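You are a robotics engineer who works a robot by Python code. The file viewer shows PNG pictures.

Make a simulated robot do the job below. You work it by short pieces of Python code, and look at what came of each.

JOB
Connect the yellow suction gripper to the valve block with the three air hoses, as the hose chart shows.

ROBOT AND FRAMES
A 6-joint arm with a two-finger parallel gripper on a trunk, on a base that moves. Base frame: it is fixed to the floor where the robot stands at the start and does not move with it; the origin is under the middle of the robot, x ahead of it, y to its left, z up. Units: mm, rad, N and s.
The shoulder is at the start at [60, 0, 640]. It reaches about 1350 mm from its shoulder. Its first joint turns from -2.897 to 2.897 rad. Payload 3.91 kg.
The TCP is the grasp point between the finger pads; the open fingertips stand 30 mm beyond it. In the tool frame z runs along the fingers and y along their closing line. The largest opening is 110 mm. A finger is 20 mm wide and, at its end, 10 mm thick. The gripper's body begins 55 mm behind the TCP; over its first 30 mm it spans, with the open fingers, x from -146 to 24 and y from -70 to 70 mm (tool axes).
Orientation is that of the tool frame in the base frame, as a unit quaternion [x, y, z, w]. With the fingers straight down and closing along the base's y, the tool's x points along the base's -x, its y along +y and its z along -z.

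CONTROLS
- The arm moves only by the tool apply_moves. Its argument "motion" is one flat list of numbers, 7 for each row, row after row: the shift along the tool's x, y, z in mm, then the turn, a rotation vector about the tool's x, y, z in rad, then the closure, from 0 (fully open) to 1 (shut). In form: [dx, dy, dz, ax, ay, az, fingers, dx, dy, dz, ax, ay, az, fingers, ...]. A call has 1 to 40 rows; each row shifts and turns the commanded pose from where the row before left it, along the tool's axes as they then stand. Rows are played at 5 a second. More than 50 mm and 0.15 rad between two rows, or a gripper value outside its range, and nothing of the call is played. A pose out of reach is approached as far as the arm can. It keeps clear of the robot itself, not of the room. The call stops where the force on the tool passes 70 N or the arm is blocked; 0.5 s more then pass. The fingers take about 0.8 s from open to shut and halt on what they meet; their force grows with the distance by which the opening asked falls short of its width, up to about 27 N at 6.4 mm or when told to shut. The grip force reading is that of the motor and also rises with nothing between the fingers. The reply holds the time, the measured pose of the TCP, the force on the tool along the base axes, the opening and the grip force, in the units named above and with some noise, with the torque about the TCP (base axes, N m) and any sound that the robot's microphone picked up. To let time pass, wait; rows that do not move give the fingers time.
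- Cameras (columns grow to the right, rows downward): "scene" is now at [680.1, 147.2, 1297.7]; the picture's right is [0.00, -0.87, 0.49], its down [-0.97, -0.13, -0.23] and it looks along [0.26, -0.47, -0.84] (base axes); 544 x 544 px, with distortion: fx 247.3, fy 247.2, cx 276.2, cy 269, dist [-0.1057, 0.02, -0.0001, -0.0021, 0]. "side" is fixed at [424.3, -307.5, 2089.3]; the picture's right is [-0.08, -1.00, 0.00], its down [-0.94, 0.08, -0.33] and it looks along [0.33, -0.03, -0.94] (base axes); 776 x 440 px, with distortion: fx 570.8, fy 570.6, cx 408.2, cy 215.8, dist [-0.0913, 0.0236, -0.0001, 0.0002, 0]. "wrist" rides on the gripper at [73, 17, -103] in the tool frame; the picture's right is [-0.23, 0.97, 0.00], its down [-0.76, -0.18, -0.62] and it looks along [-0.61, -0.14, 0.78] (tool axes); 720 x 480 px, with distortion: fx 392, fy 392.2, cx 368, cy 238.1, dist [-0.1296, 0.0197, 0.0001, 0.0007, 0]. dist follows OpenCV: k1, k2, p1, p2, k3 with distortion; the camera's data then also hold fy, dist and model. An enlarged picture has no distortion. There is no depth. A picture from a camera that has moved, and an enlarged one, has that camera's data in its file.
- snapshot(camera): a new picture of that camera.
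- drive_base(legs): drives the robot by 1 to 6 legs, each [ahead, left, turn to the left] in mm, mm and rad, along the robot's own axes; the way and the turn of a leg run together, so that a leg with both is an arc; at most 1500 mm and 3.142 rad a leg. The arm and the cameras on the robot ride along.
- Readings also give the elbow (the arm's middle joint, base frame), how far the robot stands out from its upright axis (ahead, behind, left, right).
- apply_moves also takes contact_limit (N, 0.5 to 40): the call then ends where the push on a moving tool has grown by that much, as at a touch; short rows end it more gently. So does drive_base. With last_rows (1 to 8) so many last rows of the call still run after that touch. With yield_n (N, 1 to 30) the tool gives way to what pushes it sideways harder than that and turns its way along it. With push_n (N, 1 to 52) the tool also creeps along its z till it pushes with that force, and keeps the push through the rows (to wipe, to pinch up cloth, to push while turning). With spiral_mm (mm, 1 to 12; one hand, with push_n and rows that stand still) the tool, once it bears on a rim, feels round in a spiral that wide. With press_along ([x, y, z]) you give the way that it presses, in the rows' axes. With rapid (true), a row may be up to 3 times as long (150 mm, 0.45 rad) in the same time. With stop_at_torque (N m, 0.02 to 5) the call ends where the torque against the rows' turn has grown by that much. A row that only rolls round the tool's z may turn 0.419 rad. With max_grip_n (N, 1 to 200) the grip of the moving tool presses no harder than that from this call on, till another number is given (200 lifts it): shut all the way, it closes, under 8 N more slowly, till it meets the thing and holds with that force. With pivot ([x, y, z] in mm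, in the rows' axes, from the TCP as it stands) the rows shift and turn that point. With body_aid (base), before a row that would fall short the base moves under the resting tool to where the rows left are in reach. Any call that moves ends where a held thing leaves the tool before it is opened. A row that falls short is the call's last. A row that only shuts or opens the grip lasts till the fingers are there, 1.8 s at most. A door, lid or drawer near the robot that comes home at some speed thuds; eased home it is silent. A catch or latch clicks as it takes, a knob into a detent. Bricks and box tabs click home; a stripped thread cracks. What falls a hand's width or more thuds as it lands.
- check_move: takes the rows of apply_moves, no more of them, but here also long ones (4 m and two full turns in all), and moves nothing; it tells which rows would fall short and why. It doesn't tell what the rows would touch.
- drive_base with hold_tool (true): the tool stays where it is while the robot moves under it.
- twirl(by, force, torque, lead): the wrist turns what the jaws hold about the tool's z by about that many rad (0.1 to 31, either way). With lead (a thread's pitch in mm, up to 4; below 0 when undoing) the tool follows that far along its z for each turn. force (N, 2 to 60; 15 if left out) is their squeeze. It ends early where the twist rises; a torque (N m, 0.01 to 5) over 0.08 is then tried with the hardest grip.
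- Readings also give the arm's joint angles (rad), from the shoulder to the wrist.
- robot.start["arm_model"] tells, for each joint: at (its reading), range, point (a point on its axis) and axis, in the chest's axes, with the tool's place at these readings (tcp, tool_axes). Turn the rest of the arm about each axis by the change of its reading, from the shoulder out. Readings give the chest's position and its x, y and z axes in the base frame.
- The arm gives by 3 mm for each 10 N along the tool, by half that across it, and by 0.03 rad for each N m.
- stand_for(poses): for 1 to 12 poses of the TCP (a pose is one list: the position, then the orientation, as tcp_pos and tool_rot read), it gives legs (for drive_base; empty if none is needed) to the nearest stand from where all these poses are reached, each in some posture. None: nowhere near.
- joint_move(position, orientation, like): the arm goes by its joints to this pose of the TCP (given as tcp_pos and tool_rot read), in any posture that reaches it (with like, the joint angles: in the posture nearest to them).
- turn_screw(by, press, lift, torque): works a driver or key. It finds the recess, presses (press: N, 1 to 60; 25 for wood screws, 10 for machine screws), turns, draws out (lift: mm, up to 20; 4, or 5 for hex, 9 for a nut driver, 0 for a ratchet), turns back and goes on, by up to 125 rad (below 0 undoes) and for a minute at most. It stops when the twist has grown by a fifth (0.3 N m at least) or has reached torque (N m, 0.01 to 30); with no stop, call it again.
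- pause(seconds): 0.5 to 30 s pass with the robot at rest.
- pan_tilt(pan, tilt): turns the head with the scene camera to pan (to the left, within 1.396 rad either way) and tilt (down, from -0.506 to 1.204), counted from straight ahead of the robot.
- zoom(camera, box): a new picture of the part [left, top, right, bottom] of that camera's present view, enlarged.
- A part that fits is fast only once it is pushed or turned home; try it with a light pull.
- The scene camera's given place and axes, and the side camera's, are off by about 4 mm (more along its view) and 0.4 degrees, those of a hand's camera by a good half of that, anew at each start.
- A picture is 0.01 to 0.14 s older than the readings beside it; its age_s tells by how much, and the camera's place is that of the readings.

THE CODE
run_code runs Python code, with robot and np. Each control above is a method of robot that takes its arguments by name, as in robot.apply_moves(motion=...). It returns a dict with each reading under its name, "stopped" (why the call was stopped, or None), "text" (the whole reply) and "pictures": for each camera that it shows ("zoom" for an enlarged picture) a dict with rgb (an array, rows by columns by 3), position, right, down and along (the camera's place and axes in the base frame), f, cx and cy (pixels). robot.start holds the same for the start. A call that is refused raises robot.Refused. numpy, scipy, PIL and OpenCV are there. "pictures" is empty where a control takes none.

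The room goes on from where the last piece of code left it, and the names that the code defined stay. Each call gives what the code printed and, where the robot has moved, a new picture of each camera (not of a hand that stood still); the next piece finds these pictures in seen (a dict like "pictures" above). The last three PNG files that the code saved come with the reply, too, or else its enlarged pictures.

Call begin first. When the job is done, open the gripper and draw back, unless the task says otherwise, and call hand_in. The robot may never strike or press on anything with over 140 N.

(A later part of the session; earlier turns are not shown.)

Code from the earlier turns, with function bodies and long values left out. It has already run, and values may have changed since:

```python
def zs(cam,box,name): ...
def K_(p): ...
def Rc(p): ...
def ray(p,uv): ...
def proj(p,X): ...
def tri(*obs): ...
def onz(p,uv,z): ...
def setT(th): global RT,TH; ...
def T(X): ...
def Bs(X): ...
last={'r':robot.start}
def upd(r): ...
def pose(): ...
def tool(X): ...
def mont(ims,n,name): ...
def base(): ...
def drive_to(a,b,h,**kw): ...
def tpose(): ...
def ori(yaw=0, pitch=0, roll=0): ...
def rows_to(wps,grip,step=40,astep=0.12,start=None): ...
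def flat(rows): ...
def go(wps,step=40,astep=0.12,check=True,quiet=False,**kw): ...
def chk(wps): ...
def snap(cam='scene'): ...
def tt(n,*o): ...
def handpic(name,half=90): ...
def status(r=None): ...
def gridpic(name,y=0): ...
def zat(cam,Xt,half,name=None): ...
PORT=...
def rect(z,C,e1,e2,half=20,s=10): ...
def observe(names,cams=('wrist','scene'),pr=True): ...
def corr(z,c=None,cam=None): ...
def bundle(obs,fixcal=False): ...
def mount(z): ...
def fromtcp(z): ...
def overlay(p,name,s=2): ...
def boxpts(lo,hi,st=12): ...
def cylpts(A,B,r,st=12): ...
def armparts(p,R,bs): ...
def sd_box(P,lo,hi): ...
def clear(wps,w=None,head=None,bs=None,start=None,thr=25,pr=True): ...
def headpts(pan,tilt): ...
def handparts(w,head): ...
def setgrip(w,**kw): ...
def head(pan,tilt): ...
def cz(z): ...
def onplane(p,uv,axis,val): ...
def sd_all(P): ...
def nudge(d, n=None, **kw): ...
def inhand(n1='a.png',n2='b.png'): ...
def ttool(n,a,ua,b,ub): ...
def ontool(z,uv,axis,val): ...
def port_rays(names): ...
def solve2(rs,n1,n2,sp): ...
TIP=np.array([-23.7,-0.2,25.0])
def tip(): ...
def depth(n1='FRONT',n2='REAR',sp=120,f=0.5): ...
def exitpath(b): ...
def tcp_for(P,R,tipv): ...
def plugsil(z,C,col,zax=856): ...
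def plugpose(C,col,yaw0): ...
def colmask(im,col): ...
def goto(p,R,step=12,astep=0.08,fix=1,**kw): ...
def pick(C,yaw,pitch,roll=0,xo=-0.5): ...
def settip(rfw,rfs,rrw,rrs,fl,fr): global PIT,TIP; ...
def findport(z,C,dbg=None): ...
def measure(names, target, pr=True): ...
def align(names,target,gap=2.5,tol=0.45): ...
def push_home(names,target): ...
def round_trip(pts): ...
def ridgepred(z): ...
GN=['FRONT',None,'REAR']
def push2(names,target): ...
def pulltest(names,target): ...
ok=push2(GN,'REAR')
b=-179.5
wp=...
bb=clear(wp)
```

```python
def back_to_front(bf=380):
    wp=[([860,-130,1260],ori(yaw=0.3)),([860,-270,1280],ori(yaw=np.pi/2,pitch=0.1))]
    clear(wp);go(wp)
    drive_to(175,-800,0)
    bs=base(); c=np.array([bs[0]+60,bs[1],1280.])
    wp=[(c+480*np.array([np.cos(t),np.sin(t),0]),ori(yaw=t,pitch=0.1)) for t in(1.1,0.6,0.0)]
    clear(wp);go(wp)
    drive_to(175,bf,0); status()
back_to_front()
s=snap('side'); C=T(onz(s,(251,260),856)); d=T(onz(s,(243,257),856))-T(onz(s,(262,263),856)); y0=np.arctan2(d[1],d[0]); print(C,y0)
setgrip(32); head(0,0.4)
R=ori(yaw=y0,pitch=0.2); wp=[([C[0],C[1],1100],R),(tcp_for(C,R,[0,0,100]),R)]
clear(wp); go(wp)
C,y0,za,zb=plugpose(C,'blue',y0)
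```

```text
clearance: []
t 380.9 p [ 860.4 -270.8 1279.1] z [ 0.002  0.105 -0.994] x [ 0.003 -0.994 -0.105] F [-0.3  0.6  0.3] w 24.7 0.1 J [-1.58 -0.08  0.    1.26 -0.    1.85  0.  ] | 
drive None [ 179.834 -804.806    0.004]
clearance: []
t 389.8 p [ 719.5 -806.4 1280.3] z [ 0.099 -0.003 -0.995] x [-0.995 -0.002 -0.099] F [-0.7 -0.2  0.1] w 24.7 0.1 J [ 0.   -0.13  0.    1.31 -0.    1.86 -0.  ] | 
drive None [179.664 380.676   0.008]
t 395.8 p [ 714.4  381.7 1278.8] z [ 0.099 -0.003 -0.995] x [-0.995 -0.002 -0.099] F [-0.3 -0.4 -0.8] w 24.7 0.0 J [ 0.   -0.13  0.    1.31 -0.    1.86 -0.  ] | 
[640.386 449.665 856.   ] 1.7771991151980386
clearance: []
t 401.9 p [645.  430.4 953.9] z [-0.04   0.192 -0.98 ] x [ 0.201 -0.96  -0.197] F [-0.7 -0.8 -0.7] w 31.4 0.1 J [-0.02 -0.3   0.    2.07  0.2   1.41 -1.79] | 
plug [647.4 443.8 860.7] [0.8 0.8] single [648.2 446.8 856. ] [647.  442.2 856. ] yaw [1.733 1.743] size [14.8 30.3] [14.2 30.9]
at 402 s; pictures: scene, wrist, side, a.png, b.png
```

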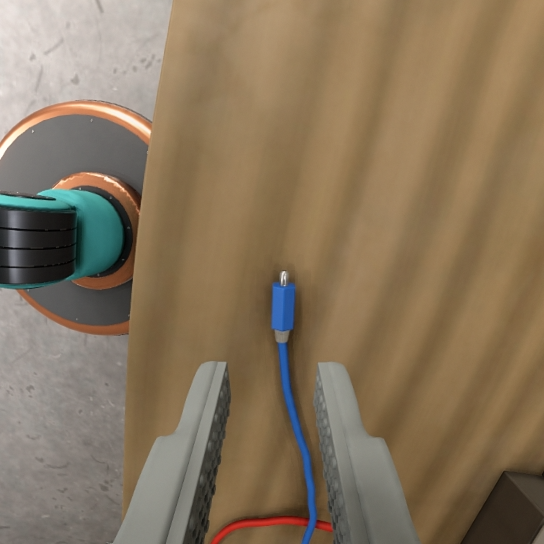

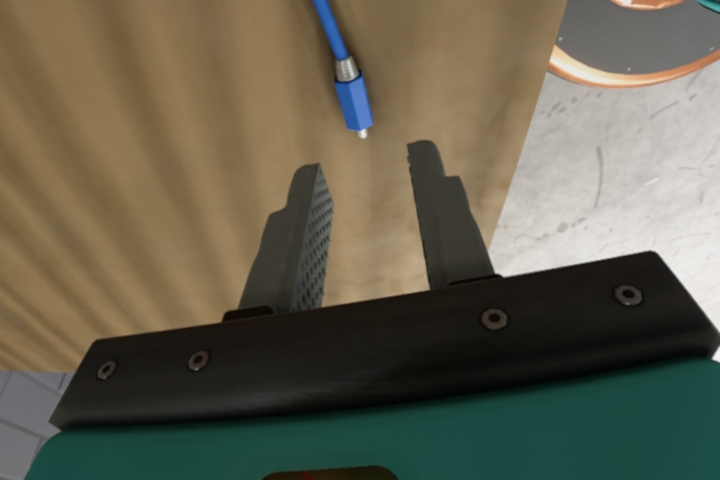

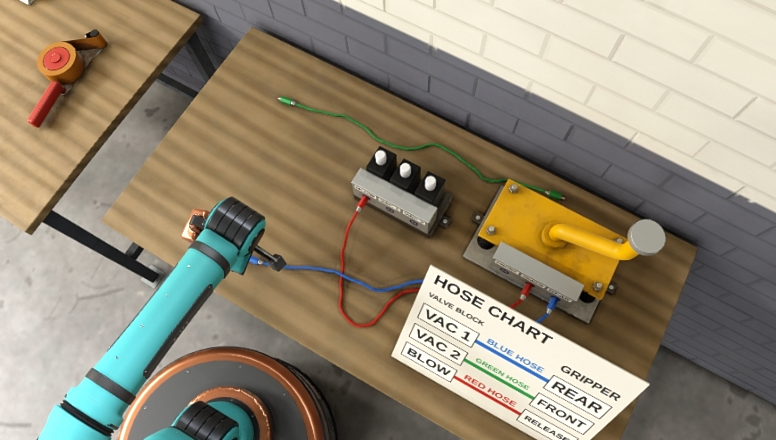

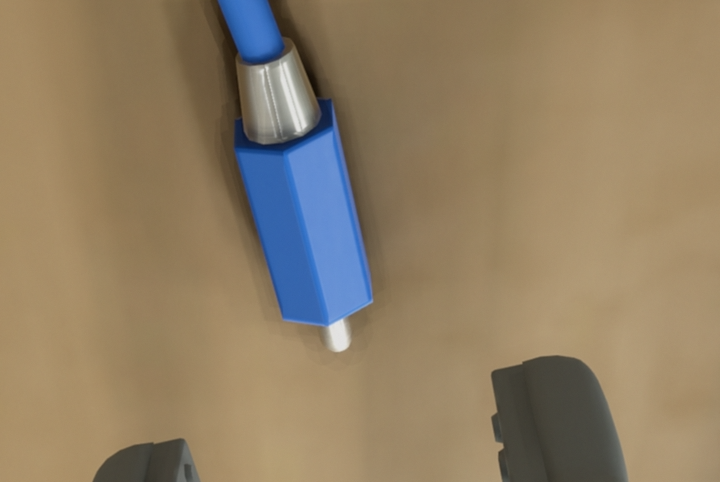

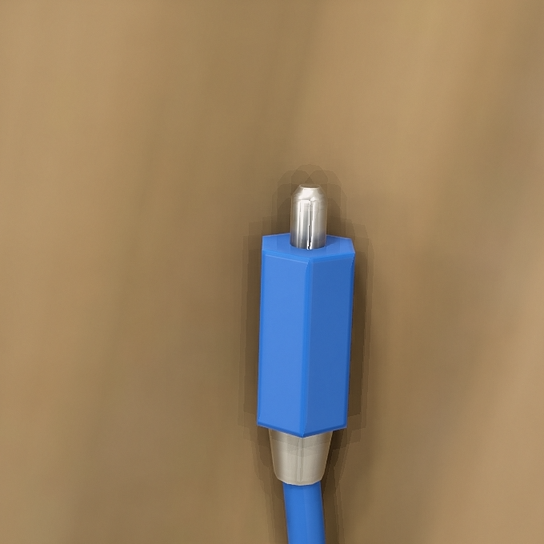

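```python
ok=pick(C,y0,0.24,xo=-1.5)
if ok:
    nudge([0,-10,50],n=4); upd(robot.pause(seconds=0.5)); za,zb=inhand()
```

```text
clearance: [('fing', 'table', 0.6, [649, 436, 882])]
t 403.4 p [649.3 435.2 907.7] z [-0.043  0.237 -0.971] x [ 0.16  -0.957 -0.241] F [-0.6  0.6  0.1] w 31.4 0.1 J [-0.01 -0.28  0.    2.14  0.25  1.32 -1.79] | 
t 404.8 p [648.7 435.5 887. ] z [-0.043  0.237 -0.971] x [ 0.16  -0.957 -0.241] F [0.1 0.8 0.2] w 31.4 0.0 J [-0.01 -0.27  0.    2.18  0.25  1.28 -1.8 ] | 
t 407.1 p [648.4 436.8 881.3] z [-0.043  0.237 -0.971] x [ 0.16  -0.957 -0.241] F [ 1.2 -0.3  0.7] w 31.4 0.1 J [-0.01 -0.27  0.    2.18  0.25  1.27 -1.81] | stopped in row 9: the force on the tool changed by as much as was asked; the commanded pose now lies on the row's line, as far along as the tool got
touch [-0.3  0.8 -0.9]
t 407.8 p [648.8 436.9 882.9] z [-0.043  0.237 -0.971] x [ 0.16  -0.957 -0.241] F [0.5 0.5 0. ] w 31.4 0.0 J [-0.01 -0.27  0.    2.18  0.25  1.28 -1.8 ] | 
t 409.0 p [648.  435.1 882.8] z [-0.039  0.231 -0.972] x [ 0.162 -0.959 -0.234] F [-0.3 -0.2  0. ] w 14.8 26.6 J [-0.01 -0.27  0.    2.18  0.24  1.27 -1.8 ] | mean force: [0.09, -0.1, 0.21]
t 410.3 p [648.3 426.  932.8] z [-0.039  0.231 -0.972] x [ 0.162 -0.959 -0.234] F [-0.3 -1.2 -0.6] w 14.8 26.9 J [ 0.01 -0.29  0.    2.1   0.24  1.37 -1.8 ] |
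at 411 s; pictures: scene, wrist, side, a.png, b.png
```

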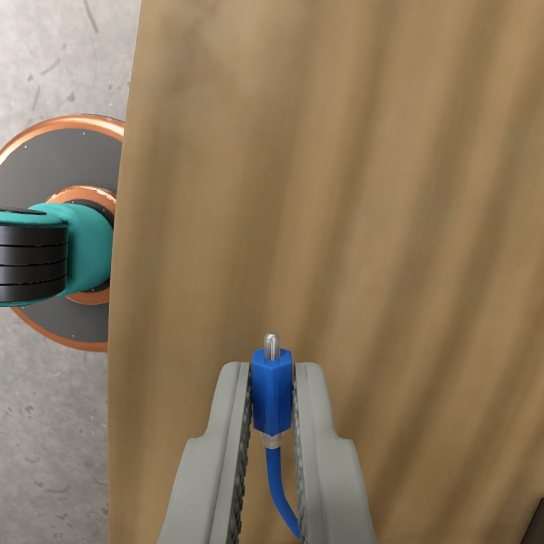

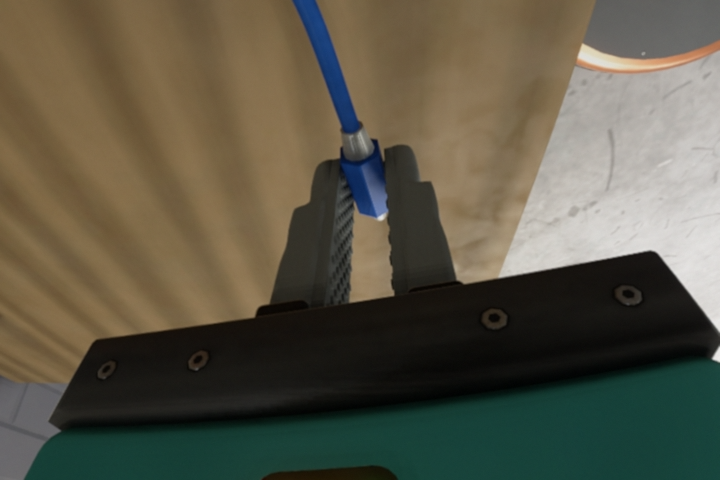

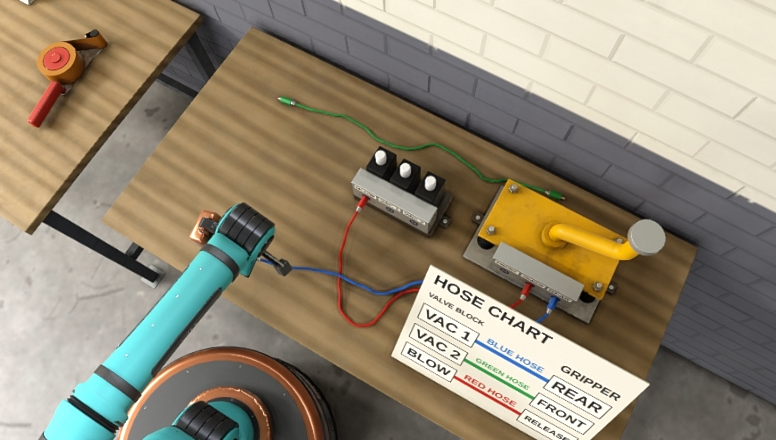

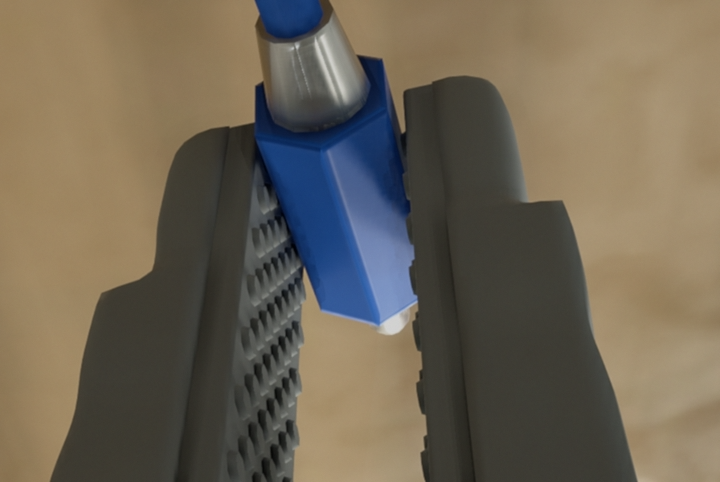

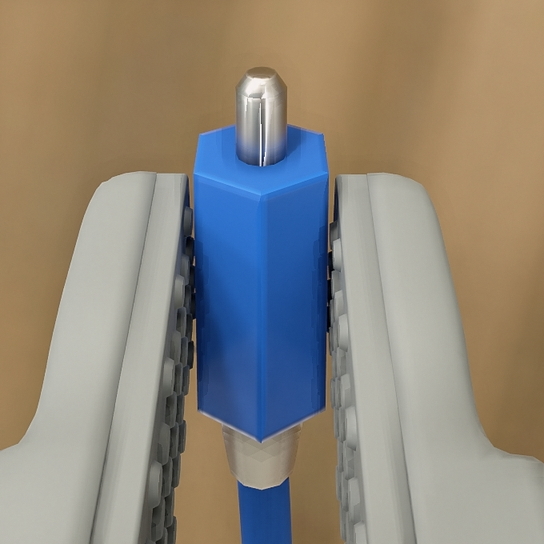

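```python
settip((379,323),(261,197),(324,149),(261,440),(188,174),(336,175))
head(1.39,0.7)
Rv=ori(yaw=-0.006,pitch=PIT+0.01)
PRE=tcp_for(PORT['VAC1']-[15,0,0],Rv,TIP)
wp=[([700,380,960],ori(yaw=1.1,pitch=0.21)),([750,300,975],ori(yaw=0.5,pitch=0.21)),([800,232,965],ori(yaw=0.08,pitch=0.21)),(PRE,Rv)]
clear(wp+[(PRE+[25,0,0],Rv)]); go(wp[:3],step=15,contact_limit=6)
```

```text
fix [ 0.015 -0.003 -0.014]
[-14.   -0.   22.1] [0. 0.]
[12.3 -0.1 16.7] [0.2 0.2]
len 26.9 dir [-0.98   0.002  0.199]
TIP [-21.8  -0.   32. ] pitch 0.201
clearance: [('fing', 'vb', 1.6, [865, 220, 943]), ('head', 'sil2', 15.3, [865, 220, 943])]
t 424.7 p [800.  231.7 965. ] z [ 0.213  0.018 -0.977] x [-0.973 -0.087 -0.214] F [-0.6  0.7  0. ] w 14.8 27.1 J [ 0.29 -0.09  0.    1.86  0.09  1.16 -0.4 ] |
at 425 s; pictures: scene, wrist, side
```

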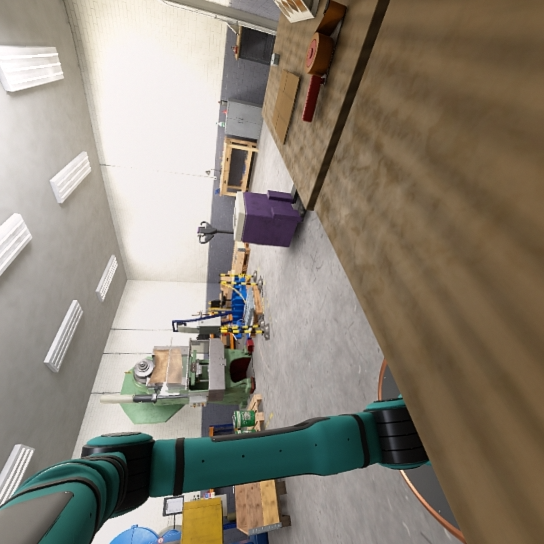

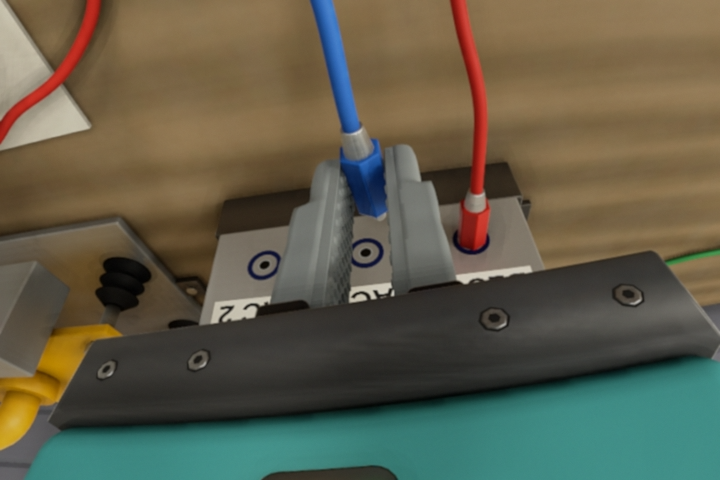

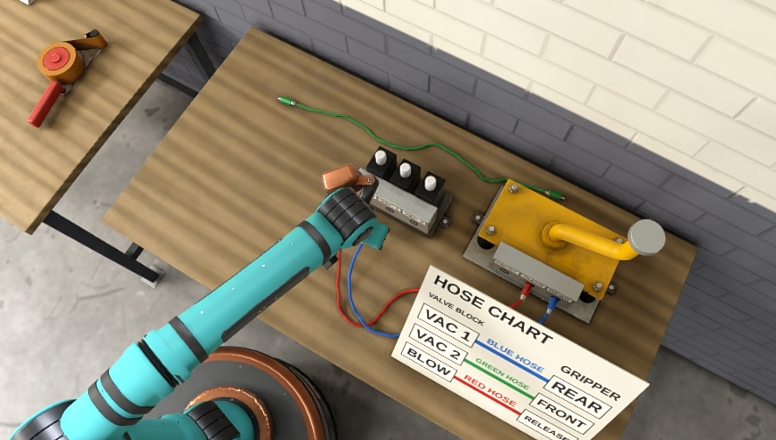

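```python
go(wp[3:],step=10,contact_limit=5)
VN=[None,'VAC1','VAC2']
ok,e=align(VN,'VAC1',gap=4.0)
za2=zat('wrist',tip()+[3,0,0],50,'a.png')
zw=zat('wrist',tpose()[0]+tpose()[1]@[-5,0,23],70,'c.png'); print(ridgepred(zw))
if ok:
    r=nudge([10,0,0],n=12,contact_limit=5); e,F=measure(VN,'VAC1')
    za2=zat('wrist',tip(),50,'b.png')
```

```text
t 427.3 p [840.5 221.4 942.5] z [ 0.202  0.004 -0.979] x [-0.979  0.012 -0.202] F [0.  0.5 0.1] w 14.8 26.9 J [ 0.29 -0.01  0.    1.83  0.07  1.13 -0.29] | 
[('VAC1', 57), ('VAC2', 106)] port [882.7 220.9 915.5] [-0.005 -0.   ] cost 0.1 err [14.29  0.7  -1.41] F [ 0.1 -0.  -0. ]
t 428.9 p [852.5 221.1 940.8] z [ 0.202  0.004 -0.979] x [-0.979  0.012 -0.202] F [ 0.1  0.8 -0.2] w 14.8 26.9 J [ 0.28  0.    0.    1.81  0.07  1.12 -0.29] | 
[('VAC1', 67), ('VAC2', 120)] port [884.1 221.3 914.9] [-0.005 -0.   ] cost 0.2 err [3.85 0.39 0.83] F [-0.3  0.  -0.4]
t 430.2 p [850.8 221.7 942. ] z [ 0.202  0.004 -0.979] x [-0.979  0.012 -0.202] F [ 0.1 -1.2  0.2] w 14.8 26.8 J [ 0.28  0.    0.    1.81  0.07  1.13 -0.29] | 
[('VAC1', 47), ('VAC2', 120)] port [882.3 221.5 914.5] [-0.005 -0.   ] cost 0.2 err [ 3.66 -0.05 -0.63] F [-0.2  0.2 -0.3]
t 431.5 p [850.9 221.7 941.9] z [ 0.202  0.004 -0.979] x [-0.979  0.012 -0.202] F [ 0.4  0.9 -0.4] w 14.8 26.7 J [ 0.28  0.    0.    1.81  0.07  1.13 -0.29] | 
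[('VAC1', 48), ('VAC2', 120)] port [882.3 221.6 914.5] [-0.005 -0.   ] cost 0.2 err [ 3.46 -0.21 -0.21] F [0.2 0.1 0.1]
[[368.412 329.933]
 [311.249 153.953]]
t 433.9 p [855.2 221.8 940.1] z [ 0.202  0.004 -0.979] x [-0.979  0.014 -0.202] F [-0.2 -0.7 -2.5] w 14.8 27.4 J [ 0.28  0.01  0.    1.8   0.07  1.13 -0.28] | stopped in row 7: the force on the tool changed by as much as was asked; the commanded pose now lies on the row's line, as far along as the tool got
[('VAC2', 120)] port [882.6 221.3 913.1] [-0.005  0.   ] cost 0.3 err [-0.34 -0.3  -0.07] F [-0.5 -0.1 -1.7]
at 434 s; pictures: scene, wrist, side, a.png, c.png, b.png
```

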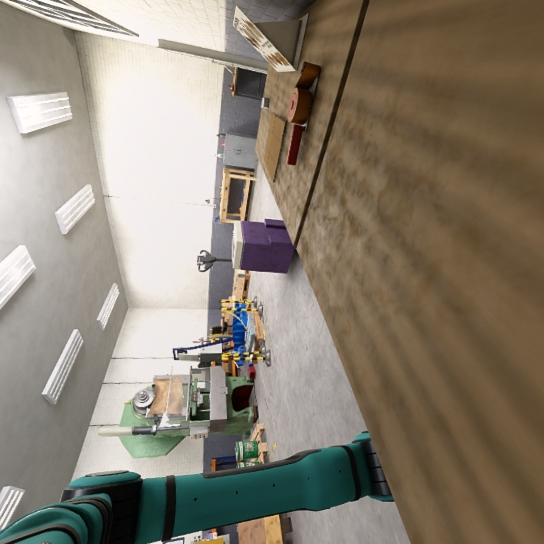

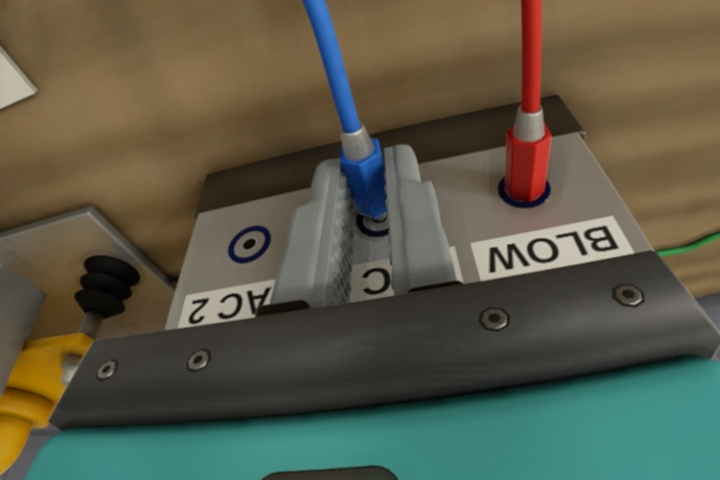

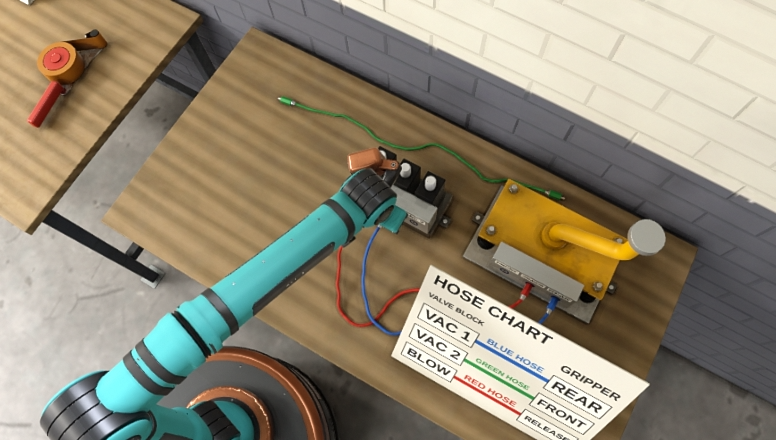

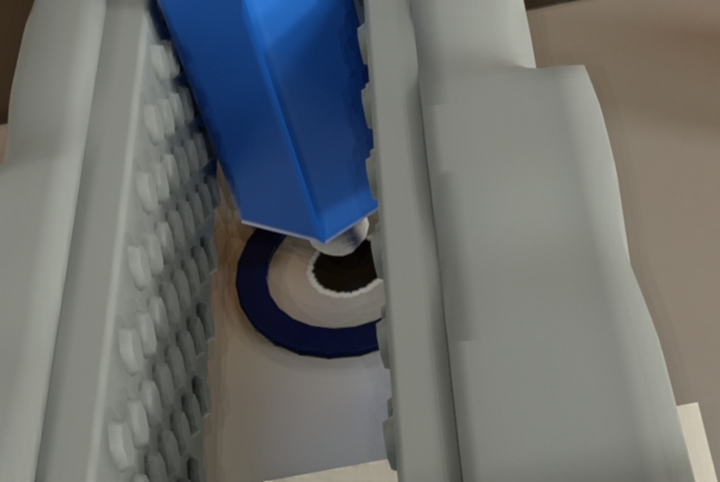

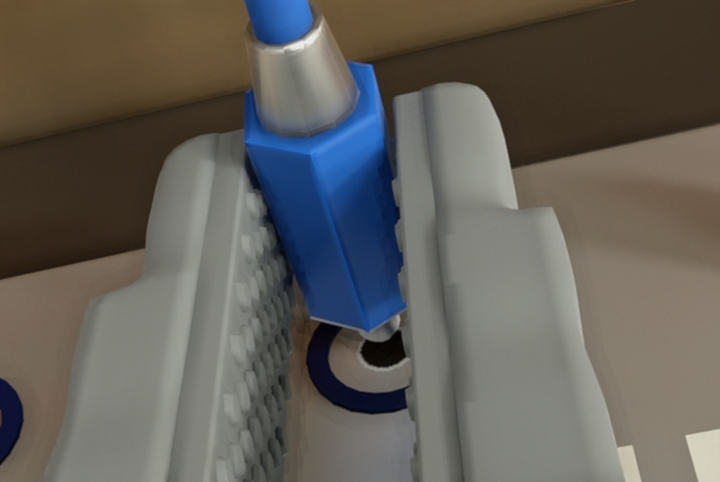

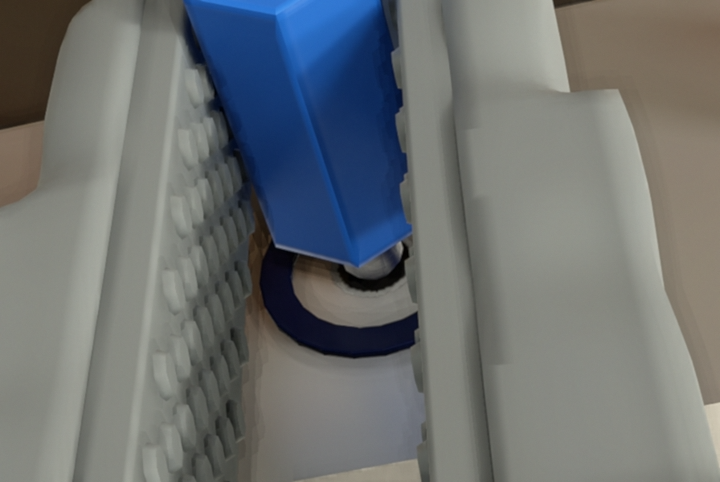

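```python
print(T(last['r']['wrist_torque']))
r=nudge([0.5,0,-0.5],n=1); e,F=measure(VN,'VAC1')
r=nudge([6,0,0],n=8,contact_limit=6); e,F=measure(VN,'VAC1')
za2=zat('wrist',tip(),50,'b.png')
```

```text
[ 0.005  0.028 -0.06 ]
t 434.8 p [855.2 221.8 940.1] z [ 0.202  0.004 -0.979] x [-0.979  0.014 -0.202] F [-0.3  0.1 -0.7] w 14.8 27.5 J [ 0.28  0.01  0.    1.8   0.07  1.13 -0.28] | 
[('VAC2', 120)] port [882.6 221.3 913.1] [-0.005  0.   ] cost 0.3 err [-0.39 -0.31 -0.04] F [-0.2 -0.6  0.1]
t 437.2 p [858.8 221.2 942.2] z [ 0.204  0.005 -0.979] x [-0.979  0.014 -0.204] F [-0.7  0.7 -0.3] w 14.8 27.0 J [ 0.28  0.02  0.    1.8   0.06  1.13 -0.28] | stopped in row 7: the force on the tool changed by as much as was asked; the commanded pose now lies on the row's line, as far along as the tool got
[('VAC2', 120)] port [883.1 220.9 915.5] [-0.005  0.   ] cost 0.0 err [-3.62 -0.13  0.14] F [-0.6 -0.8  0.6]
at 438 s; pictures: scene, wrist, side, b.png
```

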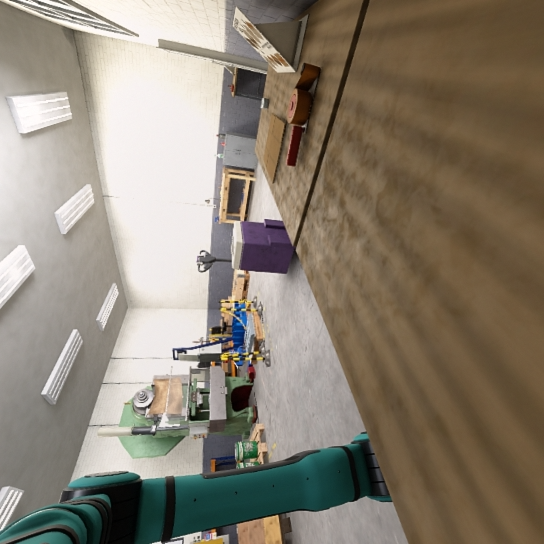

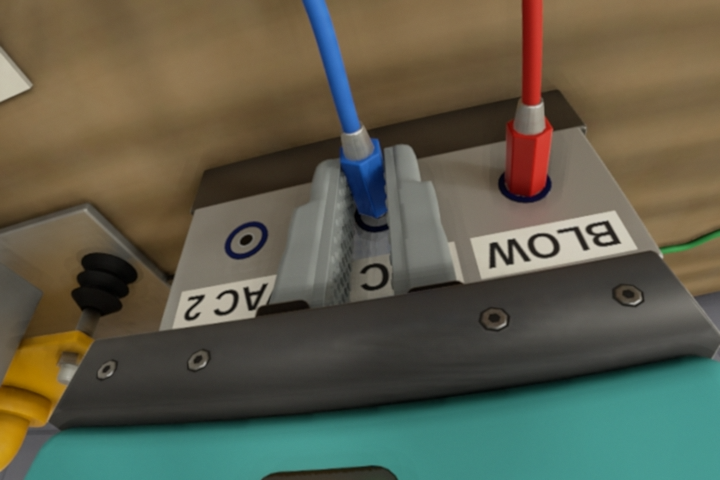

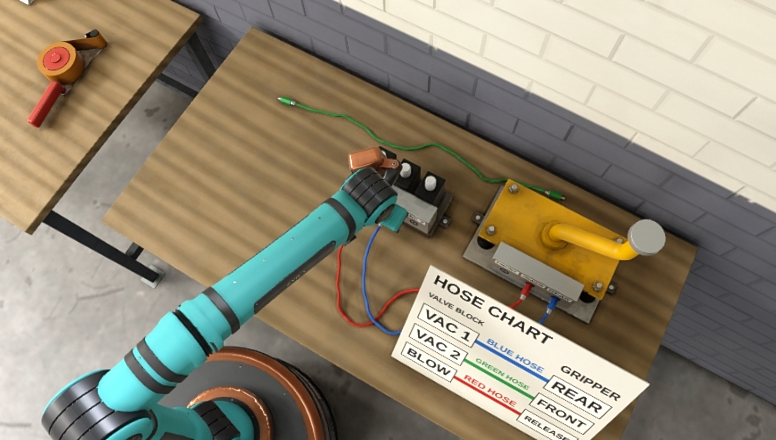

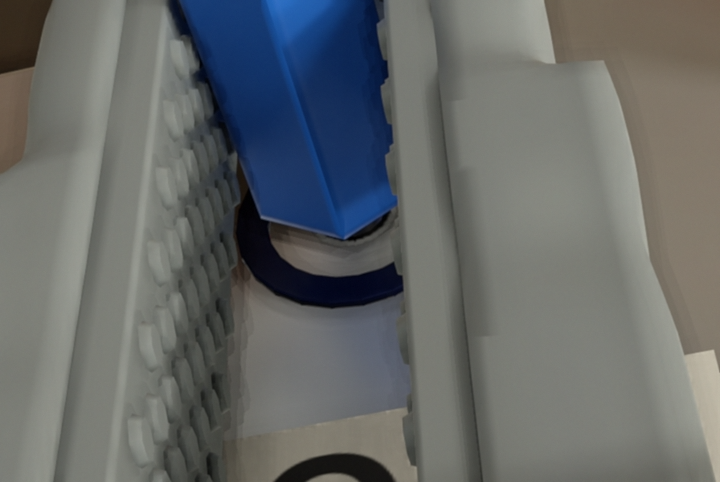

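```python
ok=push2(VN,'VAC1'); za2=zat('wrist',tip()-[8,0,0],60,'a.png')
if ok: print(pulltest(VN,'VAC1'))
```

```text
t 438.5 p [858.9 221.2 942.3] z [ 0.202  0.004 -0.979] x [-0.979  0.014 -0.202] F [-5.5 -0.2  0.5] w 14.8 27.4 J [ 0.28  0.02  0.    1.8   0.06  1.13 -0.28] | 
[('VAC2', 120)] port [883.1 221.  915.6] [-0.005  0.   ] cost 0.0 err [-3.7  -0.12  0.19] F [-6.  -0.7  1. ]
t 439.9 p [859.7 222.  941.3] z [ 0.197  0.    -0.98 ] x [-0.98   0.013 -0.197] F [-10.3  -0.9   1.3] w 14.8 27.0 J [ 0.27  0.02  0.    1.79  0.06  1.13 -0.28] | 
[('VAC2', 120)] port [882.8 221.4 914. ] [-0.005  0.   ] cost 0.2 err [-4.75 -0.32 -0.21] F [-10.8  -0.9   1.1]
t 441.4 p [862.3 222.4 941.2] z [ 0.193 -0.001 -0.981] x [-0.981  0.013 -0.193] F [-10.1  -1.8  -0.1] w 14.8 26.9 J [ 0.27  0.03  0.    1.78  0.06  1.14 -0.27] | 
[('VAC2', 120)] port [882.8 221.6 913.9] [-0.005  0.   ] cost 0.2 err [-7.01 -0.39 -0.17] F [-10.1  -1.6  -0.3]
t 442.8 p [864.3 222.4 941.9] z [ 0.193 -0.001 -0.981] x [-0.981  0.013 -0.193] F [-11.1  -2.1  -0.2] w 14.8 27.2 J [ 0.27  0.03  0.    1.78  0.06  1.14 -0.27] | heard: snap
[('VAC2', 120)] port [882.9 221.5 914.3] [-0.005  0.   ] cost 0.2 err [-8.96 -0.58 -0.41] F [-11.3  -1.6  -0.2]
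t 444.1 p [864.4 222.4 941.9] z [ 0.189 -0.    -0.982] x [-0.982  0.015 -0.189] F [-17.5  -1.4  -2.1] w 14.8 27.3 J [ 0.27  0.04  0.    1.78  0.05  1.14 -0.27] | 
[('VAC2', 120)] port [882.8 221.4 914.2] [-0.005  0.   ] cost 0.2 err [-9.04 -0.63 -0.55] F [-17.6  -1.5  -0.3]
t 445.5 p [864.6 222.3 942.1] z [ 0.187 -0.    -0.982] x [-0.982  0.011 -0.187] F [-25.2   1.1  -1.3] w 14.8 26.7 J [ 0.27  0.04  0.    1.78  0.05  1.15 -0.27] | 
[('VAC2', 120)] port [882.9 221.6 914.3] [-0.005  0.   ] cost 0.2 err [-8.92 -0.53 -0.25] F [-27.3   0.8  -1.2]
snap True depth 8.923439664093848
[('VAC2', 120)] port [882.9 221.7 914.4] [-0.005  0.   ] cost 0.2 err [-8.98 -0.5  -0.19] F [-27.6   0.8  -0.7]
t 447.5 p [864.2 222.3 941.7] z [ 0.2   -0.001 -0.98 ] x [-0.98   0.011 -0.2  ] F [-4.6 -0.7  0.3] w 14.8 26.7 J [ 0.27  0.03  0.    1.78  0.06  1.13 -0.28] | 
[('VAC2', 120)] port [882.9 221.6 914.3] [-0.005  0.   ] cost 0.2 err [-9.06 -0.52 -0.42] F [-2.  -1.  -0.6]
t 448.5 p [864.1 222.4 941.6] z [ 0.205  0.001 -0.979] x [-0.979  0.011 -0.205] F [ 2.8  0.1 -2.6] w 14.8 27.0 J [ 0.27  0.03  0.    1.79  0.06  1.13 -0.28] | 
[('VAC2', 120)] port [883.  221.7 914.4] [-0.005  0.   ] cost 0.2 err [-9.   -0.5  -0.34] F [ 4.4 -0.5 -2.1]
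pull 4.4 moved -0.02
t 449.7 p [864.1 222.4 941.6] z [ 0.203  0.    -0.979] x [-0.979  0.011 -0.203] F [ 0.3 -0.6 -2.9] w 14.8 26.8 J [ 0.27  0.03  0.    1.79  0.06  1.13 -0.28] | 
True
at 450 s; pictures: scene, wrist, side, a.png, b.png
```

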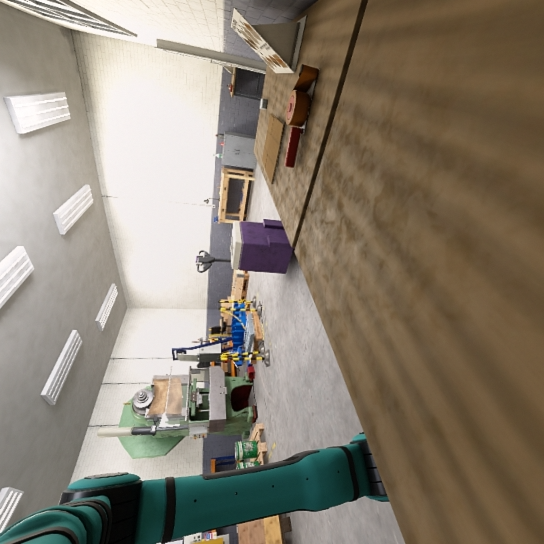

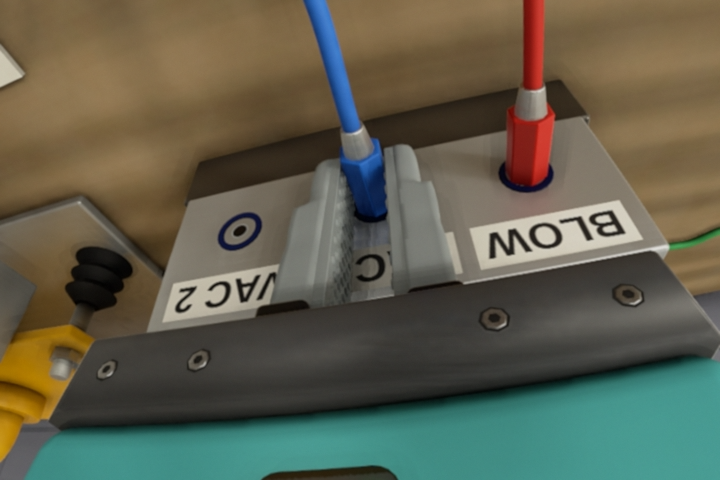

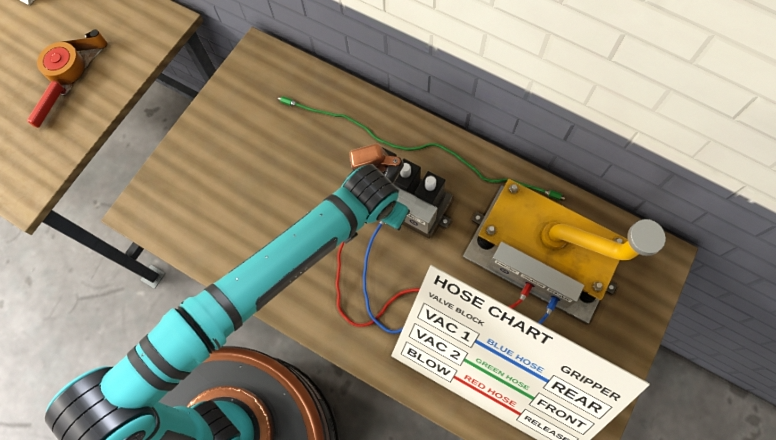

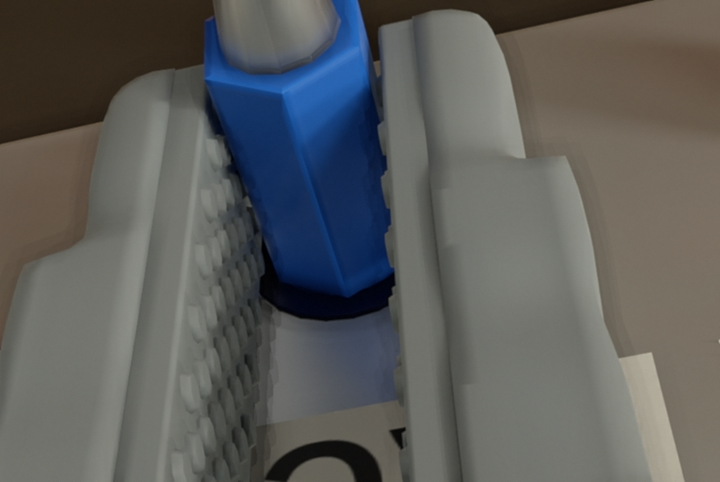

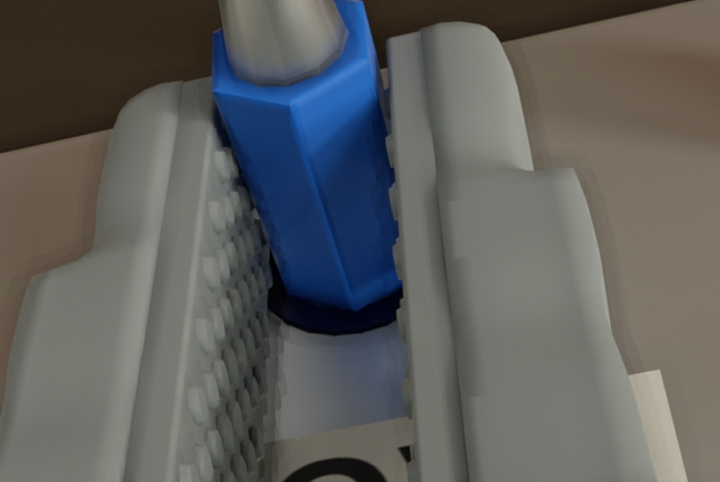

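```python
setgrip(26); nudge([-4,0,0]); nudge([-12,0,40],n=4,contact_limit=5)
upd(robot.pause(seconds=0.5)); za2=zat('wrist',PORT['VAC1']+[-14,30,0],110,'c.png')
wp=[([790,260,1060],ori(pitch=0.15))]; clear(wp); go(wp); head(0,0.4); setgrip(32)
s=snap('side'); C=T(onz(s,(286,101),856)); d=T(onz(s,(278,99),856))-T(onz(s,(297,105),856)); y0=np.arctan2(d[1],d[0]); print(C,y0)
R=ori(yaw=y0,pitch=0.03); wp=[([850,480,1120],ori(yaw=0.8)),([C[0],C[1],1080],R),(tcp_for(C,R,[0,0,100]),R)]
clear(wp); go(wp)
C,y0,za,zb=plugpose(C,'green',y0)
```

```text
t 451.1 p [860.8 221.8 942.4] z [ 0.205  0.001 -0.979] x [-0.979  0.011 -0.205] F [ 0.9 -0.6 -0.4] w 25.5 0.0 J [ 0.27  0.02  0.    1.79  0.06  1.13 -0.28] | 
t 453.3 p [849.1 221.8 980.5] z [ 0.201  0.002 -0.98 ] x [-0.98   0.011 -0.201] F [ 0.1 -0.1  0.9] w 25.5 0.1 J [ 0.28 -0.    0.    1.75  0.06  1.2  -0.28] | 
clearance: [('fing', 'vb', 17.7, [849, 222, 981])]
t 455.0 p [ 788.3  260.3 1060.7] z [ 0.155 -0.003 -0.988] x [-0.988  0.001 -0.155] F [-0.4 -0.1 -0.8] w 25.5 0.1 J [ 0.24 -0.11  0.    1.7   0.04  1.39 -0.24] | 
[1021.188  604.537  856.   ] 1.7329275332959213
clearance: []
t 463.7 p [1023.3  602.   956.4] z [-0.009  0.03  -1.   ] x [ 0.161 -0.986 -0.031] F [ 1.  -0.3 -0.2] w 31.5 0.0 J [-0.26  0.38  0.    1.29  0.03  1.47 -1.47] | 
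plug [1025.   602.4  859.5] [0.8 0.8] single [1025.9  603.9  856. ] [1024.5  600.6  856. ] yaw [1.699 1.687] size [14.7 29.8] [14.2 32.5]
at 464 s; pictures: scene, wrist, side, c.png, a.png, b.png
```

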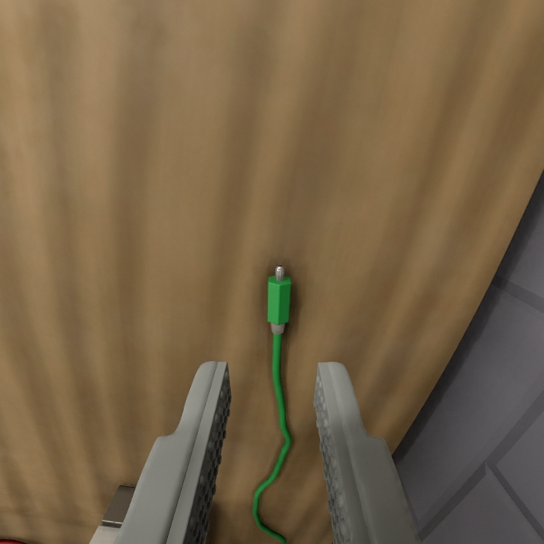

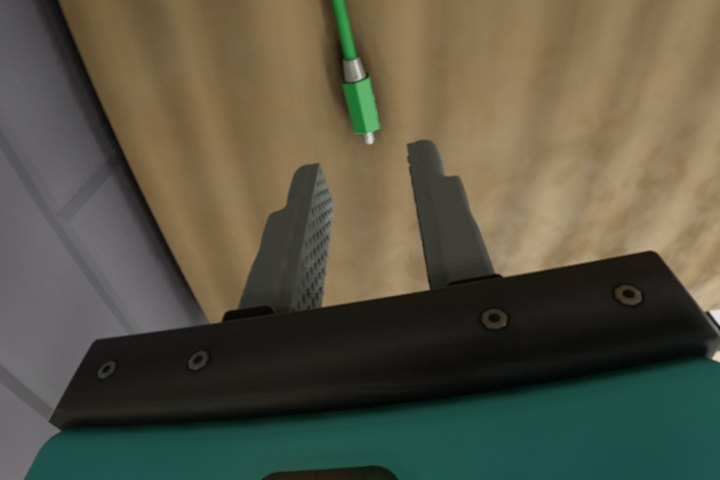

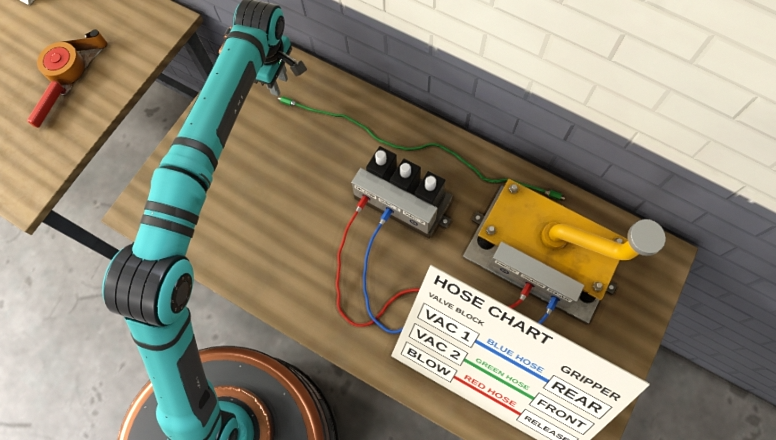

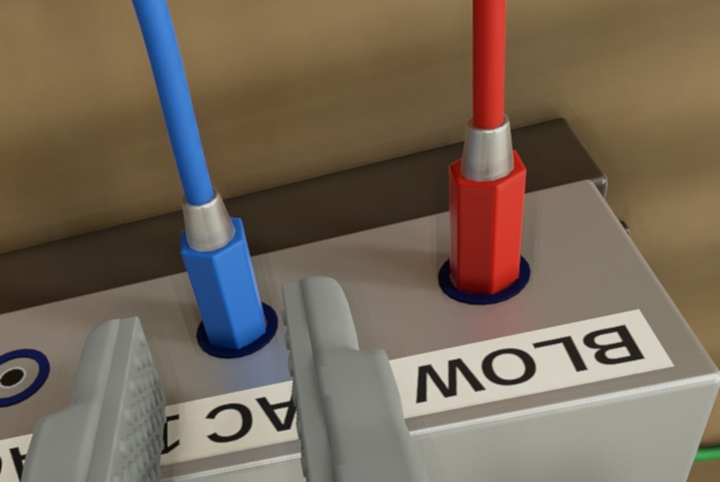

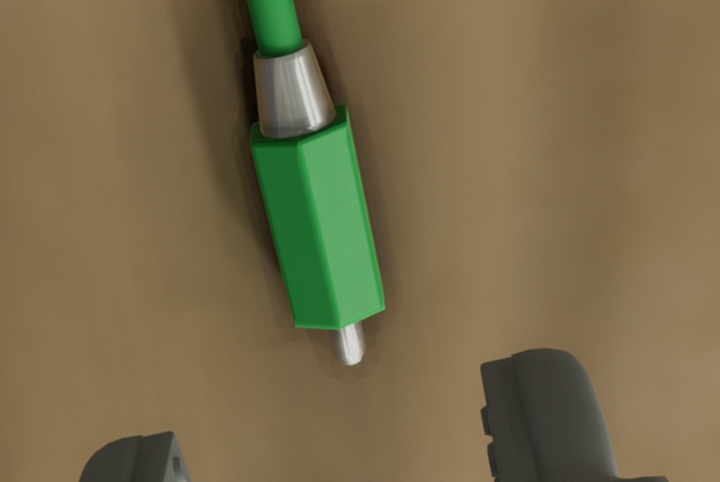

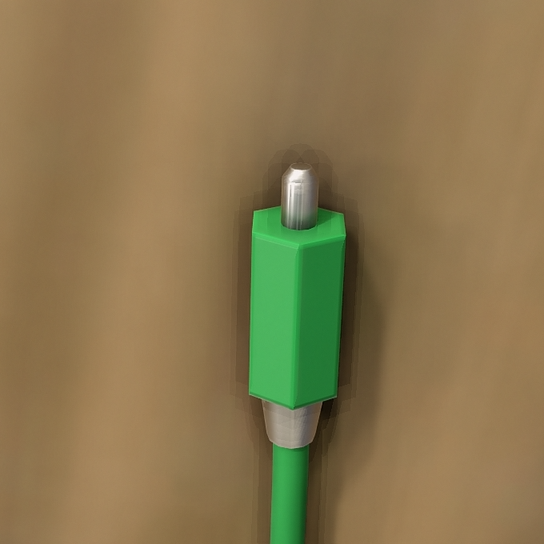

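```python
ok=pick(C,y0,0.02,xo=-1.5)
if ok:
    nudge([0,0,50],n=4); upd(robot.pause(seconds=0.5)); za,zb=inhand()
```

```text
clearance: [('fing', 'table', 1.0, [1025, 600, 881])]
t 465.4 p [1024.4  601.   906.6] z [ 0.     0.015 -1.   ] x [ 0.121 -0.993 -0.015] F [ 0.2  0.3 -0.1] w 31.5 0.0 J [-0.26  0.39  0.    1.37  0.02  1.38 -1.43] | 
t 467.7 p [1024.9  601.5  886.1] z [-0.002  0.014 -1.   ] x [ 0.121 -0.993 -0.014] F [-0.9  0.1 -0.7] w 31.5 0.1 J [-0.26  0.39  0.    1.4   0.02  1.34 -1.43] | 
t 470.5 p [1023.5  600.   879. ] z [-0.002  0.014 -1.   ] x [ 0.121 -0.993 -0.014] F [-1.9  1.2  2.3] w 31.2 0.1 J [-0.26  0.39  0.    1.41  0.01  1.33 -1.43] | stopped in row 11: the force on the tool changed by as much as was asked; the commanded pose now lies on the row's line, as far along as the tool got
touch [-1.7 -0.4 -2.2]
t 471.2 p [1024.1  601.6  881. ] z [-0.002  0.014 -1.   ] x [ 0.121 -0.993 -0.014] F [-0.2  0.5  0.7] w 31.7 0.0 J [-0.26  0.39  0.    1.41  0.01  1.34 -1.43] | 
t 472.3 p [1024.1  601.8  881. ] z [-0.003  0.021 -1.   ] x [ 0.121 -0.992 -0.022] F [-0.9  0.   2.6] w 14.8 27.0 J [-0.26  0.39  0.    1.41  0.02  1.34 -1.43] | mean force: [-0.12, 0.23, 0.67]
t 473.6 p [1024.7  600.5  931.5] z [-0.005  0.022 -1.   ] x [ 0.121 -0.992 -0.023] F [-0.1 -0.1  0.6] w 14.8 27.0 J [-0.26  0.38  0.    1.33  0.02  1.42 -1.43] |
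at 474 s; pictures: scene, wrist, side, a.png, b.png
```

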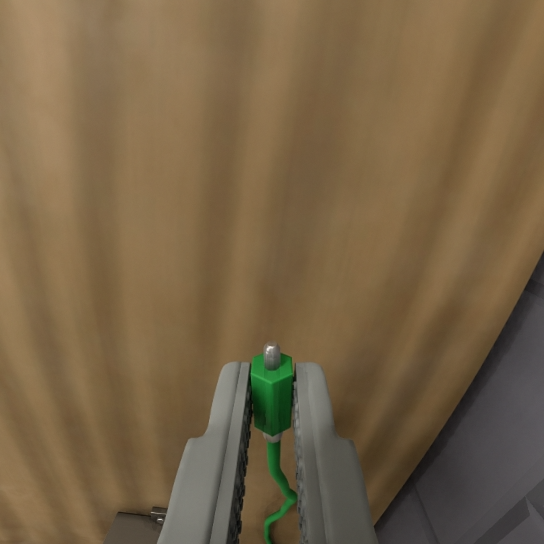

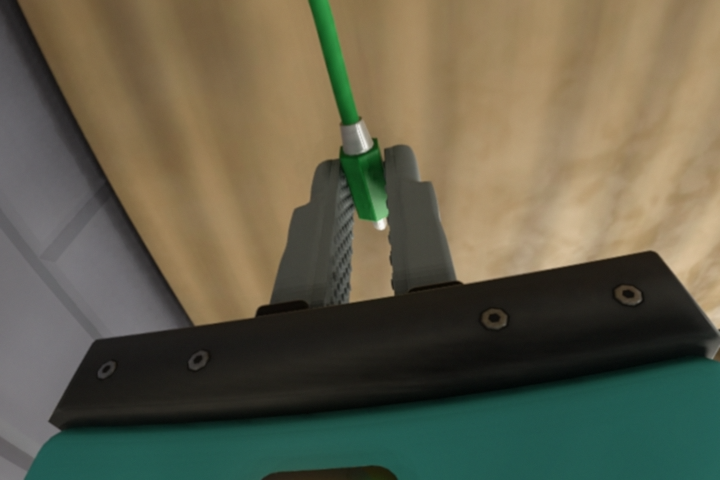

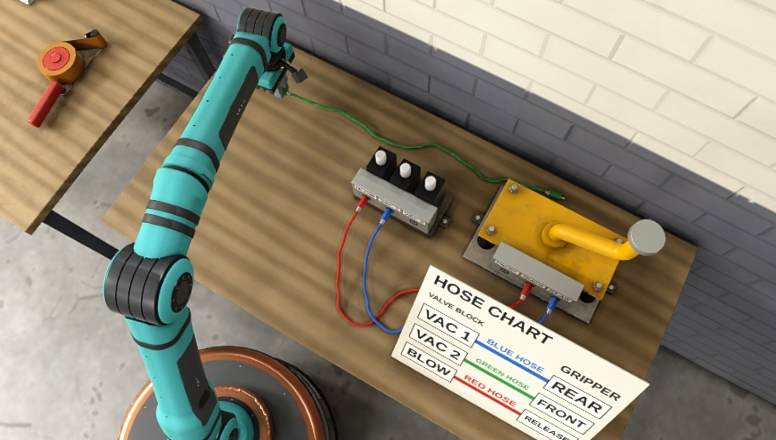

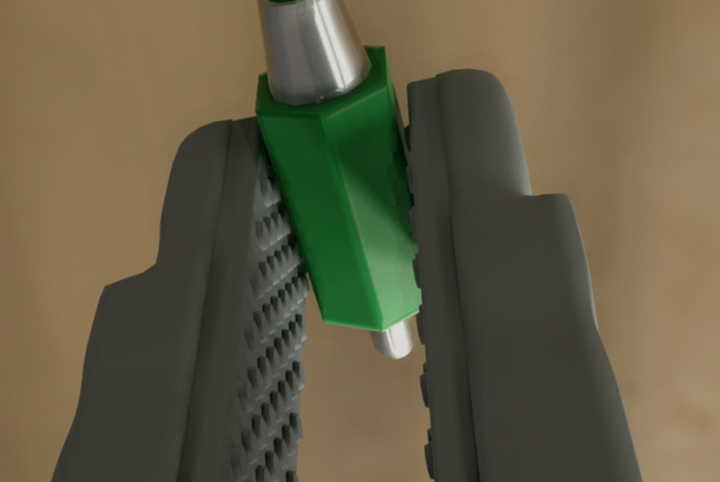

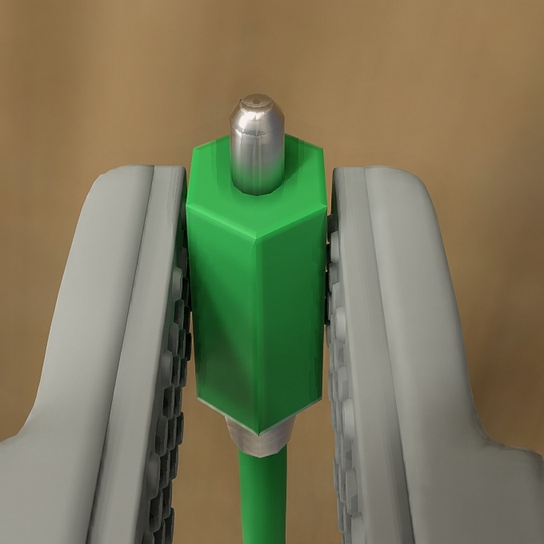

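```python
settip((383,330),(256,240),(321,116),(259,434),(185,168),(335,169))
def regrip(back):
    p,R=tpose(); d=R[:,0].copy(); d[2]=0; d/=np.linalg.norm(d)
    nudge([0,0,-44],n=5); r=nudge([0,0,-9],n=10,contact_limit=3); nudge([0,0,0.8])
    setgrip(25); nudge(d*back,n=2); setgrip(20); setgrip(0)
    nudge([0,0,50],n=4); upd(robot.pause(seconds=0.5)); return inhand()
if TIP[0]>-23.4: za,zb=regrip(TIP[0]+25.0)
```

```text
fix [ 0.014 -0.004 -0.012]
[-12.6   0.2  17.5] [0. 0.]
[14.6 -0.1 18.1] [0.1 0.1]
len 27.2 dir [-1.     0.014 -0.022]
TIP [-22.4   0.2  25.5] pitch -0.022
t 475.5 p [1024.   600.7  887. ] z [-0.005  0.022 -1.   ] x [ 0.121 -0.992 -0.023] F [ 0.6 -0.2 -0.2] w 14.8 26.9 J [-0.26  0.39  0.    1.4   0.02  1.35 -1.43] | 
t 477.8 p [1023.9  600.5  881.2] z [-0.005  0.022 -1.   ] x [ 0.121 -0.992 -0.023] F [ 0.1 -0.5  0. ] w 14.8 27.2 J [-0.26  0.39  0.    1.41  0.02  1.34 -1.43] | stopped in row 9: the force on the tool changed by as much as was asked; the commanded pose now lies on the row's line, as far along as the tool got
t 478.0 p [1023.9  600.5  881.3] z [-0.005  0.022 -1.   ] x [ 0.121 -0.992 -0.023] F [ 0.8 -0.1 -0.4] w 14.8 27.3 J [-0.26  0.39  0.    1.41  0.02  1.34 -1.43] | 
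t 479.9 p [1024.9  598.6  882.7] z [-0.005  0.022 -1.   ] x [ 0.121 -0.992 -0.023] F [ 0.1 -0.4 -0.1] w 24.4 0.0 J [-0.26  0.39  0.    1.41  0.02  1.34 -1.44] | 
t 482.5 p [1024.7  598.9  932.6] z [-0.001  0.018 -1.   ] x [ 0.123 -0.992 -0.018] F [-0.6 -0.8 -0.6] w 14.6 26.5 J [-0.26  0.38  0.    1.33  0.02  1.42 -1.43] |
at 483 s; pictures: scene, wrist, side, a.png, b.png
```

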